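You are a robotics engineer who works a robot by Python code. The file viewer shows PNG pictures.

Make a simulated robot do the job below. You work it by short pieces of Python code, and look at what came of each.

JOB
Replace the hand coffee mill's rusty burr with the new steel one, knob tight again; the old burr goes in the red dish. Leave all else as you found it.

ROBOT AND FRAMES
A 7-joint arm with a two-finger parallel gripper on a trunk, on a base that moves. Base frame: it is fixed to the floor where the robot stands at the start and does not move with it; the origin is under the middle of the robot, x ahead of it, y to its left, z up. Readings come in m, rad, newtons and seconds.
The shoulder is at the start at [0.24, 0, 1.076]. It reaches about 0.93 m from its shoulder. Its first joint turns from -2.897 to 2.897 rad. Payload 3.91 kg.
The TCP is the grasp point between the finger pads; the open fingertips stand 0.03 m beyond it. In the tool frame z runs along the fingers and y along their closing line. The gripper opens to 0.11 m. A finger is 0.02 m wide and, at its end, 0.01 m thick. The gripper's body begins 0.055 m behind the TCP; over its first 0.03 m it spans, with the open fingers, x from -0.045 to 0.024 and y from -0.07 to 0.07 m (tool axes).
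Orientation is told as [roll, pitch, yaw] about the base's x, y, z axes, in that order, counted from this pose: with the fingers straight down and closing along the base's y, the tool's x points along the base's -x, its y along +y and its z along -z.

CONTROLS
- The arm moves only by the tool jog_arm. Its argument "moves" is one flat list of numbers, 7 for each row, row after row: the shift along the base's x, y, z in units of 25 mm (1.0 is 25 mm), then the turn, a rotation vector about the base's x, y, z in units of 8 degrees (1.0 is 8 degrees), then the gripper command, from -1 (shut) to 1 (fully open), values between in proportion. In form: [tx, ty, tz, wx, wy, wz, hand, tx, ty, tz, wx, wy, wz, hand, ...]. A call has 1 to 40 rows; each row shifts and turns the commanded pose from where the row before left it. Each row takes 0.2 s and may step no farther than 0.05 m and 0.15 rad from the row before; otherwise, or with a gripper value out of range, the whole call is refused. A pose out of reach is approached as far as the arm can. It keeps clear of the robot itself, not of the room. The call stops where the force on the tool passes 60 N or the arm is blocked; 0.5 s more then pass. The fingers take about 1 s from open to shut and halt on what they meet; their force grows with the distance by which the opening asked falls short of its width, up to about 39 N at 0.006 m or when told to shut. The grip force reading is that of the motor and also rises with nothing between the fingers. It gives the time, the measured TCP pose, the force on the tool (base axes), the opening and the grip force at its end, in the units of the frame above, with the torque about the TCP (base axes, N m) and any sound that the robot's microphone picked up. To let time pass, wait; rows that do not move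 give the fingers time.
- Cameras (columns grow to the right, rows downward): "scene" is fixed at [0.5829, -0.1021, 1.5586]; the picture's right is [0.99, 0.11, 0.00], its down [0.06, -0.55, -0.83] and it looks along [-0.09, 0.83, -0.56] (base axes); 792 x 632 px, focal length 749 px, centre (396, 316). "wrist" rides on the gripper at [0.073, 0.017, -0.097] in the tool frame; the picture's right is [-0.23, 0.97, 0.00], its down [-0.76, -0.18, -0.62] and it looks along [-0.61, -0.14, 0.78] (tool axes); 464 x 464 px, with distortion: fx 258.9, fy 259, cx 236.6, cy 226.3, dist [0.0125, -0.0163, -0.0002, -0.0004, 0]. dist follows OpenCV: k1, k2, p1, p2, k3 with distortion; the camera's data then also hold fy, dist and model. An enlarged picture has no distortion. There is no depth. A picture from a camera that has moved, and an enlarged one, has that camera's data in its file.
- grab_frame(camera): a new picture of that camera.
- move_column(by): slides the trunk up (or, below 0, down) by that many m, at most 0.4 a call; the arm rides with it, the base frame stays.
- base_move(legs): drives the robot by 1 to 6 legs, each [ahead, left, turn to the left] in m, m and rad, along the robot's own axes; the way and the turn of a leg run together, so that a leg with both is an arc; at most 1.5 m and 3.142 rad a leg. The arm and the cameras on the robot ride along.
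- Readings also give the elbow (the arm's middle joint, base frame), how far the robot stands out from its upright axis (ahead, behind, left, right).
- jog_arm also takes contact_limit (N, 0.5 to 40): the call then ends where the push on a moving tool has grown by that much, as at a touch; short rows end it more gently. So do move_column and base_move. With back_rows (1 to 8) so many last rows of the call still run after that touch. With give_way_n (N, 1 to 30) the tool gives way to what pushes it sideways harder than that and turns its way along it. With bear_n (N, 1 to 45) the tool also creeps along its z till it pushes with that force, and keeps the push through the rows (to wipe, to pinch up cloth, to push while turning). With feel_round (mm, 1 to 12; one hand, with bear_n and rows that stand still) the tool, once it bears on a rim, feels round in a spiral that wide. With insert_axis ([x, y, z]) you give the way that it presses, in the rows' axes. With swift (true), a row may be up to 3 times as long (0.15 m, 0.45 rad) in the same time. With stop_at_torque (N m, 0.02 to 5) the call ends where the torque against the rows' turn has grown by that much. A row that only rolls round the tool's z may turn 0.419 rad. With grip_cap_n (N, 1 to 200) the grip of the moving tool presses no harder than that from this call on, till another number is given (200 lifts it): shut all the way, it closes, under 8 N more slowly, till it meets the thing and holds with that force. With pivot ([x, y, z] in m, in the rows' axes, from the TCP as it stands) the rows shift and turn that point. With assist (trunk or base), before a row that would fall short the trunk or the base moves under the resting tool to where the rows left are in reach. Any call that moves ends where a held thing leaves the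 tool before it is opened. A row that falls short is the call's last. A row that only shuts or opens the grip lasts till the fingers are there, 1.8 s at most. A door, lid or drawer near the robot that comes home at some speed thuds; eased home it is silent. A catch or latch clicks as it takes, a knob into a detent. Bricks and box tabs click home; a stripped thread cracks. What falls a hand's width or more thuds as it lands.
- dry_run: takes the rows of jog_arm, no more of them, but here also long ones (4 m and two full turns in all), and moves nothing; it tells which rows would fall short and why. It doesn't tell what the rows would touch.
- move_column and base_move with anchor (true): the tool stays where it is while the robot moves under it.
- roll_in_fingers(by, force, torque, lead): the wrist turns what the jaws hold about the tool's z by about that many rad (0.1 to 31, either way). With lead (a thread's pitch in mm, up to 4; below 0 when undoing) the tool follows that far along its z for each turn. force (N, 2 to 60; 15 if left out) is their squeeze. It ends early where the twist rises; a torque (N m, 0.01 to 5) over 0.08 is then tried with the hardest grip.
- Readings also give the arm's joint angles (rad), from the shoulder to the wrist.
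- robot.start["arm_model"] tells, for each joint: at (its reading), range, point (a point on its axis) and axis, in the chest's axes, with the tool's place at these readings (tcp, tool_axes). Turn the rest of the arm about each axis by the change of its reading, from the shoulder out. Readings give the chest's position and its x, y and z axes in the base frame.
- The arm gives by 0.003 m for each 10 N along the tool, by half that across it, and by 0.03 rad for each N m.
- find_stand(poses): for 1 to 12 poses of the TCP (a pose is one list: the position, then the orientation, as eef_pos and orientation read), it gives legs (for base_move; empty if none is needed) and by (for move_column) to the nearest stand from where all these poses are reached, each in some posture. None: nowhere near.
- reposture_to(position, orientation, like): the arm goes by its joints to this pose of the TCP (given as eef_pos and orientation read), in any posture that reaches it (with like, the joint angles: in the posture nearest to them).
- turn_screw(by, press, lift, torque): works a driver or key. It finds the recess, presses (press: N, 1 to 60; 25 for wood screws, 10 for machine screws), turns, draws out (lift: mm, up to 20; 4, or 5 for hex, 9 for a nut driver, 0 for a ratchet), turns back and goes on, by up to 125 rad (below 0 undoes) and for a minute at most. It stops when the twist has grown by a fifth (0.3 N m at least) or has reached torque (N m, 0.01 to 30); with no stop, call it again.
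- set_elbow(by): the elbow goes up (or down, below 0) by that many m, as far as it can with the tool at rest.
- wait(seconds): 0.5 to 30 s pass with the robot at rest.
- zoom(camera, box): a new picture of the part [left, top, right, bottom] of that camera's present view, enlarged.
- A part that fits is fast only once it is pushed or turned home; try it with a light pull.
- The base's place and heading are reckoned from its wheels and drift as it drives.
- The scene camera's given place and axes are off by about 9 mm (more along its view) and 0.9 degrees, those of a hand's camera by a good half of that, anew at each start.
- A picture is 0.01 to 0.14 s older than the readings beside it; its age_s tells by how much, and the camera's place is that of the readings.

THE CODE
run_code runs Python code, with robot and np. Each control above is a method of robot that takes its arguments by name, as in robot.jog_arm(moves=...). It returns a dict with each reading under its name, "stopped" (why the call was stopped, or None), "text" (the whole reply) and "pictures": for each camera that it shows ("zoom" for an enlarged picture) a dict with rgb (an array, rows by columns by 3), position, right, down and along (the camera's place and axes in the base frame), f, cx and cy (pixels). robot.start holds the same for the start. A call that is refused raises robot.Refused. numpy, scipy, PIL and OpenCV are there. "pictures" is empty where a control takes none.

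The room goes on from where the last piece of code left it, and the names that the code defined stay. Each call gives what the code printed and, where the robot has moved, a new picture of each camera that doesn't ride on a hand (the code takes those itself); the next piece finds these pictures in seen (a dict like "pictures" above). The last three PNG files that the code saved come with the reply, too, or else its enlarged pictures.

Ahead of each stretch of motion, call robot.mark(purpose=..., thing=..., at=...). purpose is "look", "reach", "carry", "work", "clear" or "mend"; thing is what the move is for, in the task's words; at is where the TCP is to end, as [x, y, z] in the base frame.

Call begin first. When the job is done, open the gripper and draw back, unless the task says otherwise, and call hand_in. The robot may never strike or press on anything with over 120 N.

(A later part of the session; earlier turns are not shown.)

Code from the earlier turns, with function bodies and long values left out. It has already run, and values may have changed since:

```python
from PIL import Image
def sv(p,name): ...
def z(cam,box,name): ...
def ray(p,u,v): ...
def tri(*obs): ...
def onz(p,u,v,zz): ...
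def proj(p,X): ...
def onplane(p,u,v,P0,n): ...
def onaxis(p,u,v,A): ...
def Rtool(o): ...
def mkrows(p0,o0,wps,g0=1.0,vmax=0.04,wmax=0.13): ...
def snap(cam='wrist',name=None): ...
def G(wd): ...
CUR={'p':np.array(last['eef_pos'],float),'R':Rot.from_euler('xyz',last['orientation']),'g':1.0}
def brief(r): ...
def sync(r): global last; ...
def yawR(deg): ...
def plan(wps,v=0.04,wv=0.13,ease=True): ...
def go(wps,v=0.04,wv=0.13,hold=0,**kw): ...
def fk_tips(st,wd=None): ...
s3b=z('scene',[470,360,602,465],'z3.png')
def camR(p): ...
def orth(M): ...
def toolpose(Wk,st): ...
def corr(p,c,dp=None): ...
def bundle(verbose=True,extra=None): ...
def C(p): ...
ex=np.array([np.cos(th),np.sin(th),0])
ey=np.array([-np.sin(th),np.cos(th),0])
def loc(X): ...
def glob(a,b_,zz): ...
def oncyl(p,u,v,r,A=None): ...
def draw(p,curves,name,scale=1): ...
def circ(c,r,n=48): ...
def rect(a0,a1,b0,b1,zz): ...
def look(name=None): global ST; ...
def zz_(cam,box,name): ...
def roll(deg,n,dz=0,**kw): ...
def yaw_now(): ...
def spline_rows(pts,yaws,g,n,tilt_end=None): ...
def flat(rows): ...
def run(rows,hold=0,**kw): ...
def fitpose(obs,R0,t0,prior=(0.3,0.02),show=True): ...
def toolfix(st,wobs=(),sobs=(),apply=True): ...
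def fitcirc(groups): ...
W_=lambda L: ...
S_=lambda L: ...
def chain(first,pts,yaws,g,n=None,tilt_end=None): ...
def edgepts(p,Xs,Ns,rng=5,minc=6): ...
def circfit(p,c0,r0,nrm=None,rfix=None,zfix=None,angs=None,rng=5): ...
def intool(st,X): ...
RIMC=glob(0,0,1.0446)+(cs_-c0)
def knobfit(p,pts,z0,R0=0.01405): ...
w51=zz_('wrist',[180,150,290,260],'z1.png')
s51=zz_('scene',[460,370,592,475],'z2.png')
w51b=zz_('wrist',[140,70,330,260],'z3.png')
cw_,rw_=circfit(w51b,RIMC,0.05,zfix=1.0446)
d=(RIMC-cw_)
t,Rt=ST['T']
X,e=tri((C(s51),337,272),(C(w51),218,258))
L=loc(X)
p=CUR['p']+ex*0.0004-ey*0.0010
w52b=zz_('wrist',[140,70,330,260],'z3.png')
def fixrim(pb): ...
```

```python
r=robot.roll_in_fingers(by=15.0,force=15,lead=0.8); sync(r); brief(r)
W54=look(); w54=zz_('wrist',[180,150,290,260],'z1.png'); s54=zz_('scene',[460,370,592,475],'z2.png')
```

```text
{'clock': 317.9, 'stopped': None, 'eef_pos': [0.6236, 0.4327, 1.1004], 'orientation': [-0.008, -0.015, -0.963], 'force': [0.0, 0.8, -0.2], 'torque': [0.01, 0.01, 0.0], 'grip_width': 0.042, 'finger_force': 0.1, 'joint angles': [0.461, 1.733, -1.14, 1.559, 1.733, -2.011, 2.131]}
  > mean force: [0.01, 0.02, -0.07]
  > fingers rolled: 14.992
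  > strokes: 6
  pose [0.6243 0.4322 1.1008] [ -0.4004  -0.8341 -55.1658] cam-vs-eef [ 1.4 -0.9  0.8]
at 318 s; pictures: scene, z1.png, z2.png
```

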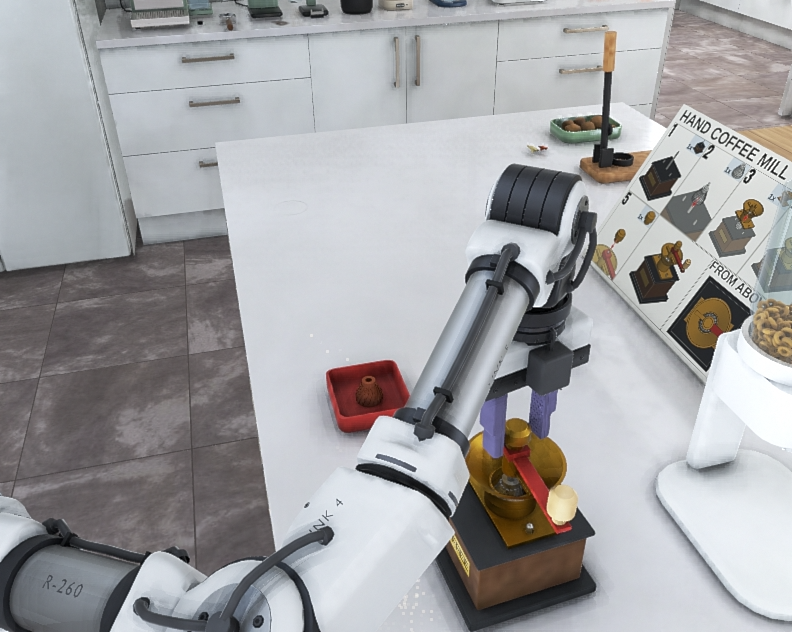

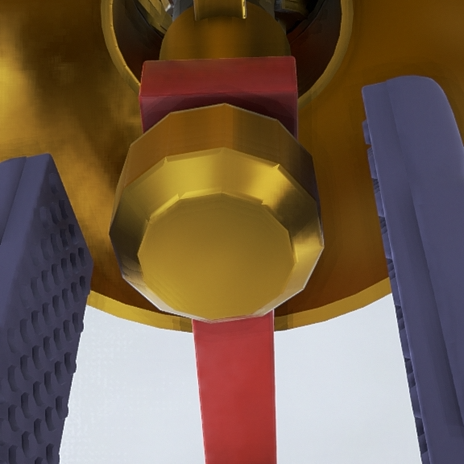

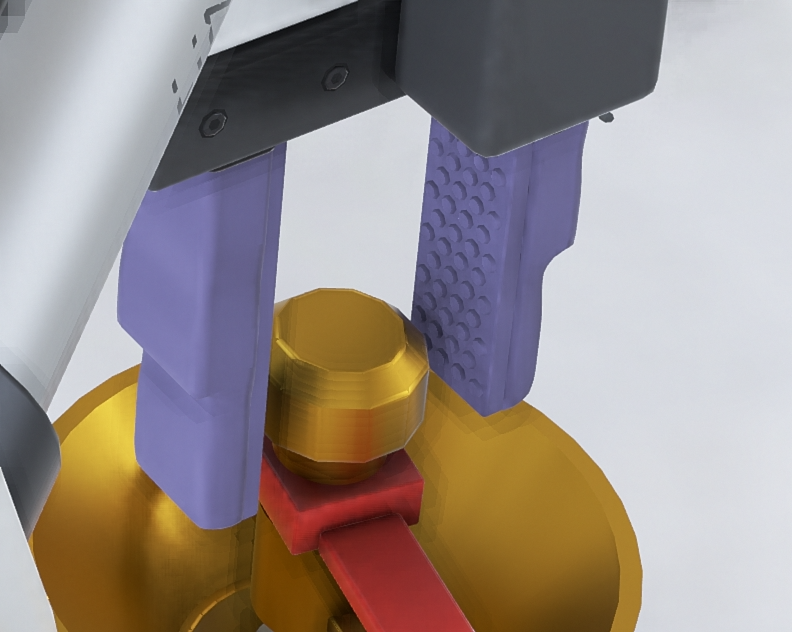

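```python
r=robot.roll_in_fingers(by=14.0,force=15,torque=0.2,lead=0.8); sync(r); brief(r)
W55=look(); w55=zz_('wrist',[180,150,290,260],'z1.png'); s55=zz_('scene',[460,370,592,475],'z2.png'); s55b=zz_('scene',[410,400,620,630],'z3.png')
```

```text
{'clock': 367.9, 'stopped': 'the twist at the wrist rose to the torque asked for', 'eef_pos': [0.6232, 0.4331, 1.0978], 'orientation': [-0.014, 0.011, 1.242], 'force': [-0.8, -0.5, 0.5], 'torque': [0.02, -0.03, 0.01], 'grip_width': 0.0429, 'finger_force': 0.0, 'joint angles': [0.452, 1.707, -1.117, 1.567, 1.707, -2.03, -0.066]}
  > mean force: [-0.21, 0.28, 0.02]
  > fingers rolled: 7.889
  > strokes: 6
  > stopped: the twist at the wrist rose to the torque asked for
  pose [0.623  0.4326 1.0977] [-0.8005  0.6035 71.1721] cam-vs-eef [-0.4 -1.  -0.2]
at 368 s; pictures: scene, z1.png, z2.png, z3.png
```

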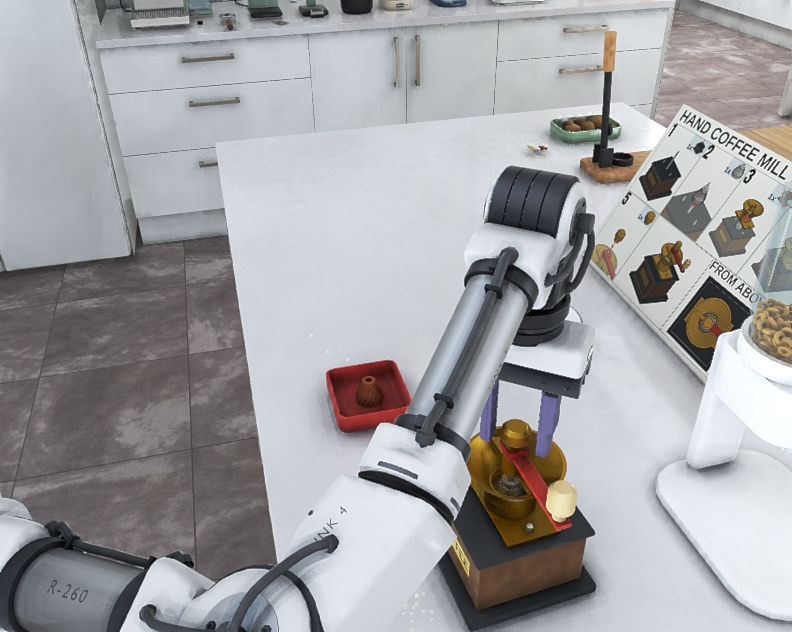

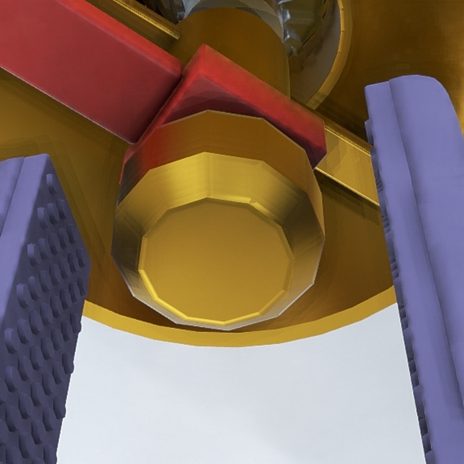

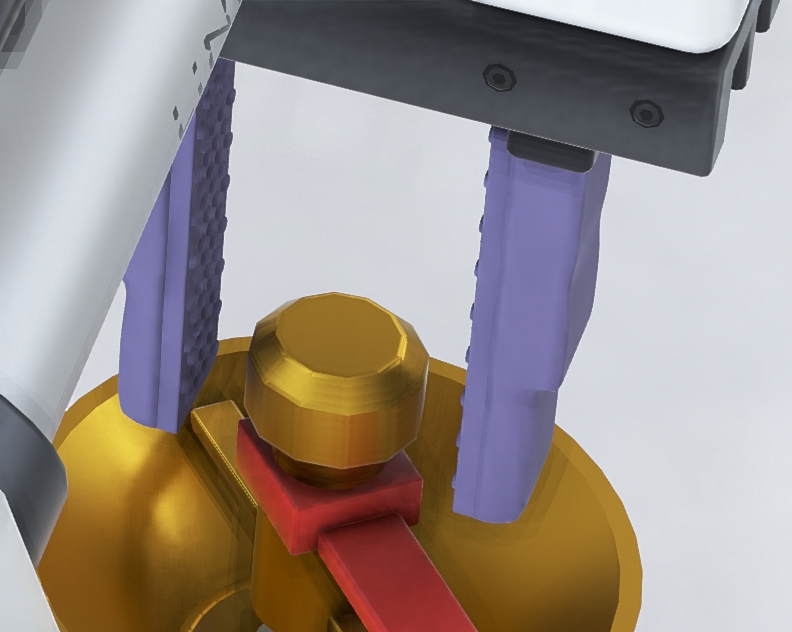

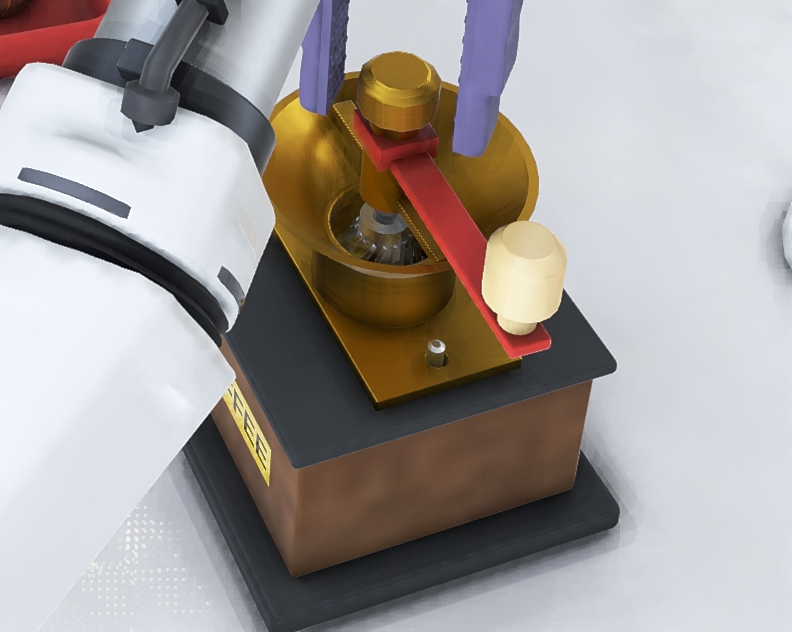

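```python
K,a=knobfit(w55,[(208,152),(265,161),(308,194),(325,236),(312,283),(273,317),(220,331),(167,321),(127,289),(110,241),(122,195),(158,163)],1.0845); print(loc(K),a)
n1=zz_('scene',[470,360,602,465],'z1.png')
def prof(p,x0,x1,y0,y1):
    g=p['rgb'][y0:y1,x0:x1].astype(float); v=(g[...,0]-g[...,2]).mean(1); h=(v[:4].mean()+v[-4:].mean())/2
    k=np.argmax(v>h); return y0+k-1+(h-v[k-1])/(v[k]-v[k-1])
print('knob top edge row, before/now',prof(s3b,262,300,343,365),prof(n1,262,300,343,365))
Image.fromarray(np.hstack([s3b['rgb'][320:632,120:440],n1['rgb'][320:632,120:440]])).resize((1280,624),Image.BICUBIC).save('z1.png')
```

```text
[ 0.0005 -0.0002  1.0828] 0.18737883047527124
knob top edge row, before/now 353.2350427350427 353.4249753208292
at 368 s; pictures: z1.png
```

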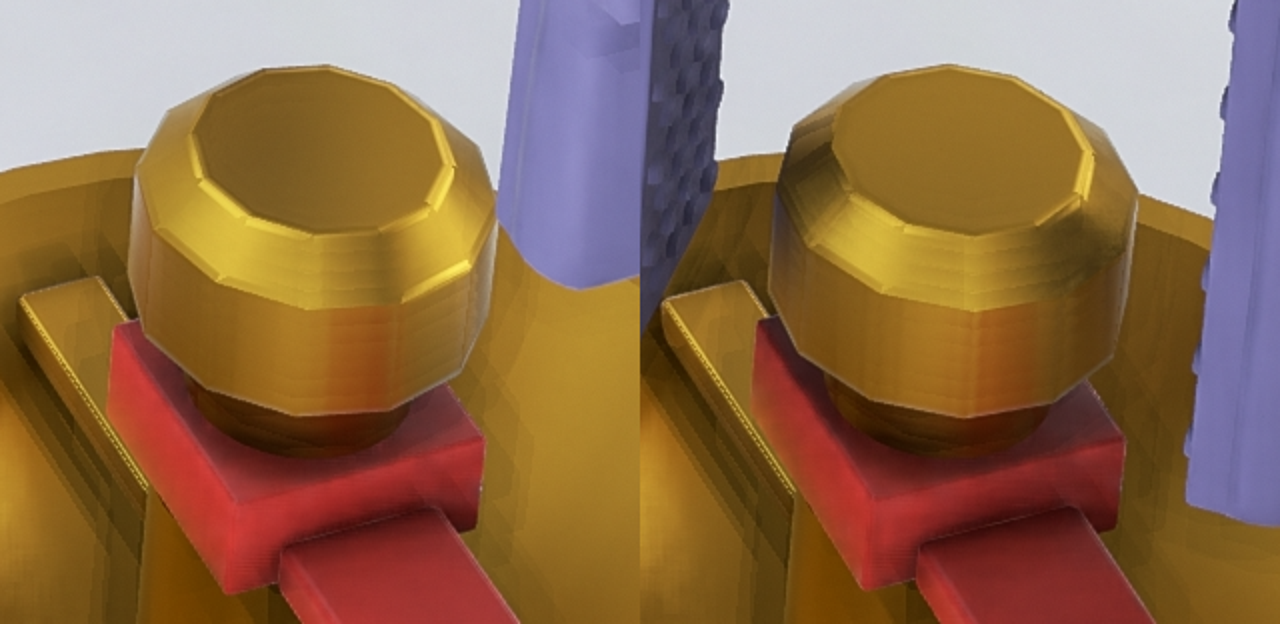

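```python
robot.mark(purpose='clear',thing='coffee mill',at=[0.47,0.45,1.17])
p=CUR['p']
rows=chain([((p[0],p[1],1.134),None,G(0.05),0.018)],[(0.60,0.437,1.155),(0.47,0.45,1.17)],[yaw_now(),62,15],[G(0.05),G(0.07),1.0],9)
print(robot.dry_run(moves=flat(rows))['text'])
r=run(rows,hold=2)
W56=look('w.png'); s56=zz_('scene',[410,400,620,630],'z1.png'); w56=zz_('wrist',[100,0,464,300],'z2.png')
```

```text
every row is in reach
{'clock': 371.0, 'stopped': None, 'eef_pos': [0.4703, 0.4503, 1.1705], 'orientation': [-0.002, 0.005, 0.261], 'force': [-0.9, -1.1, 0.6], 'torque': [-0.01, 0.01, 0.01], 'grip_width': 0.11, 'finger_force': 0.0, 'joint angles': [0.648, 2.061, -1.075, 1.878, 2.211, -1.834, 1.185]}
  > mean force: [-0.08, -0.47, 0.36]
  > joints allow a turn about the tool's z of: [1.745, -4.189]
  pose [0.4704 0.4511 1.1708] [-0.0605  0.2055 14.8948] cam-vs-eef [0.2 1.5 0.5]
at 371 s; pictures: scene, w.png, z1.png, z2.png
```

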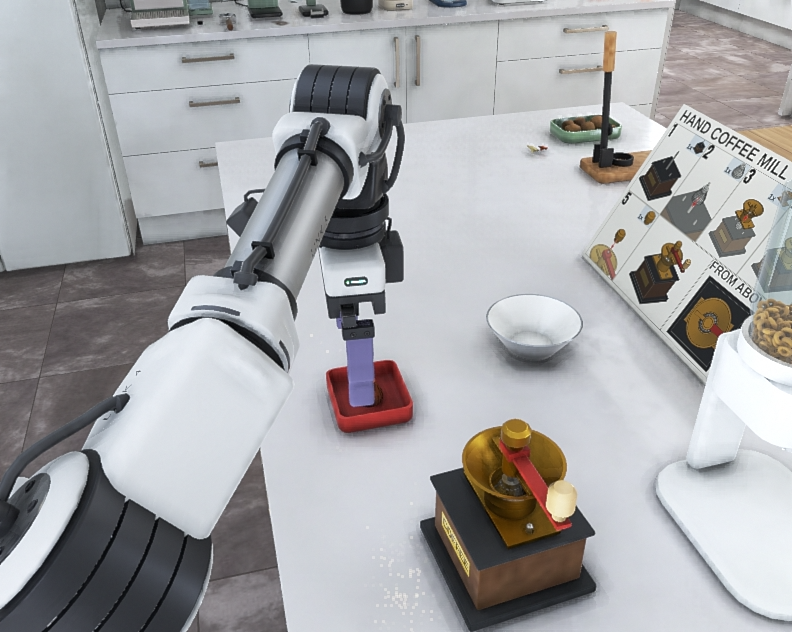

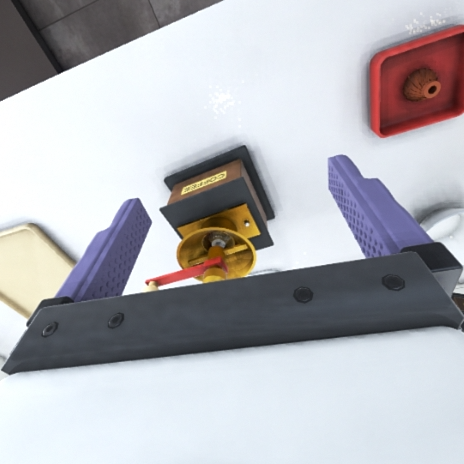

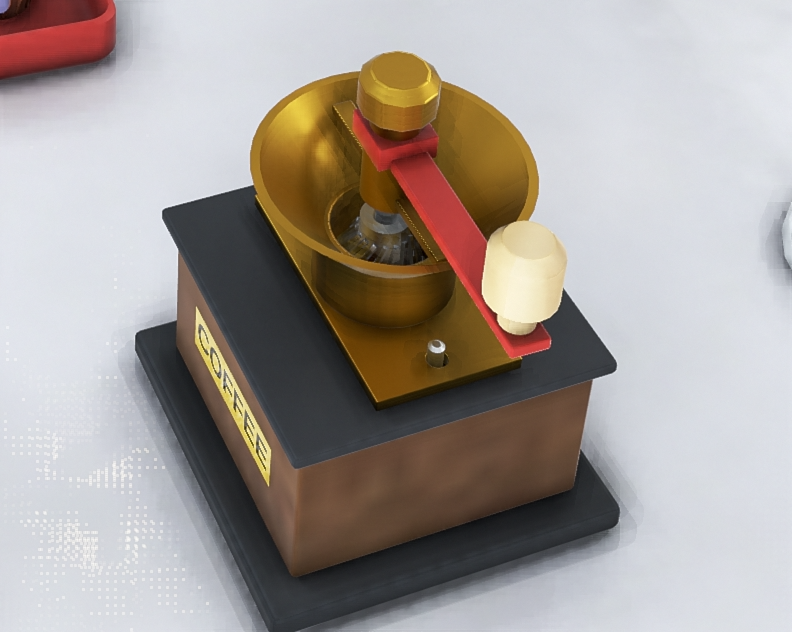

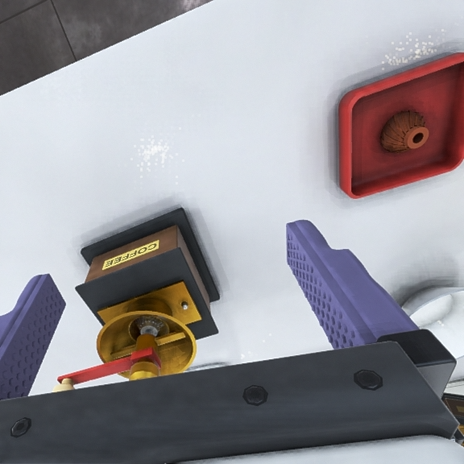

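Request:
hand_in()

```text
Handed in.
```

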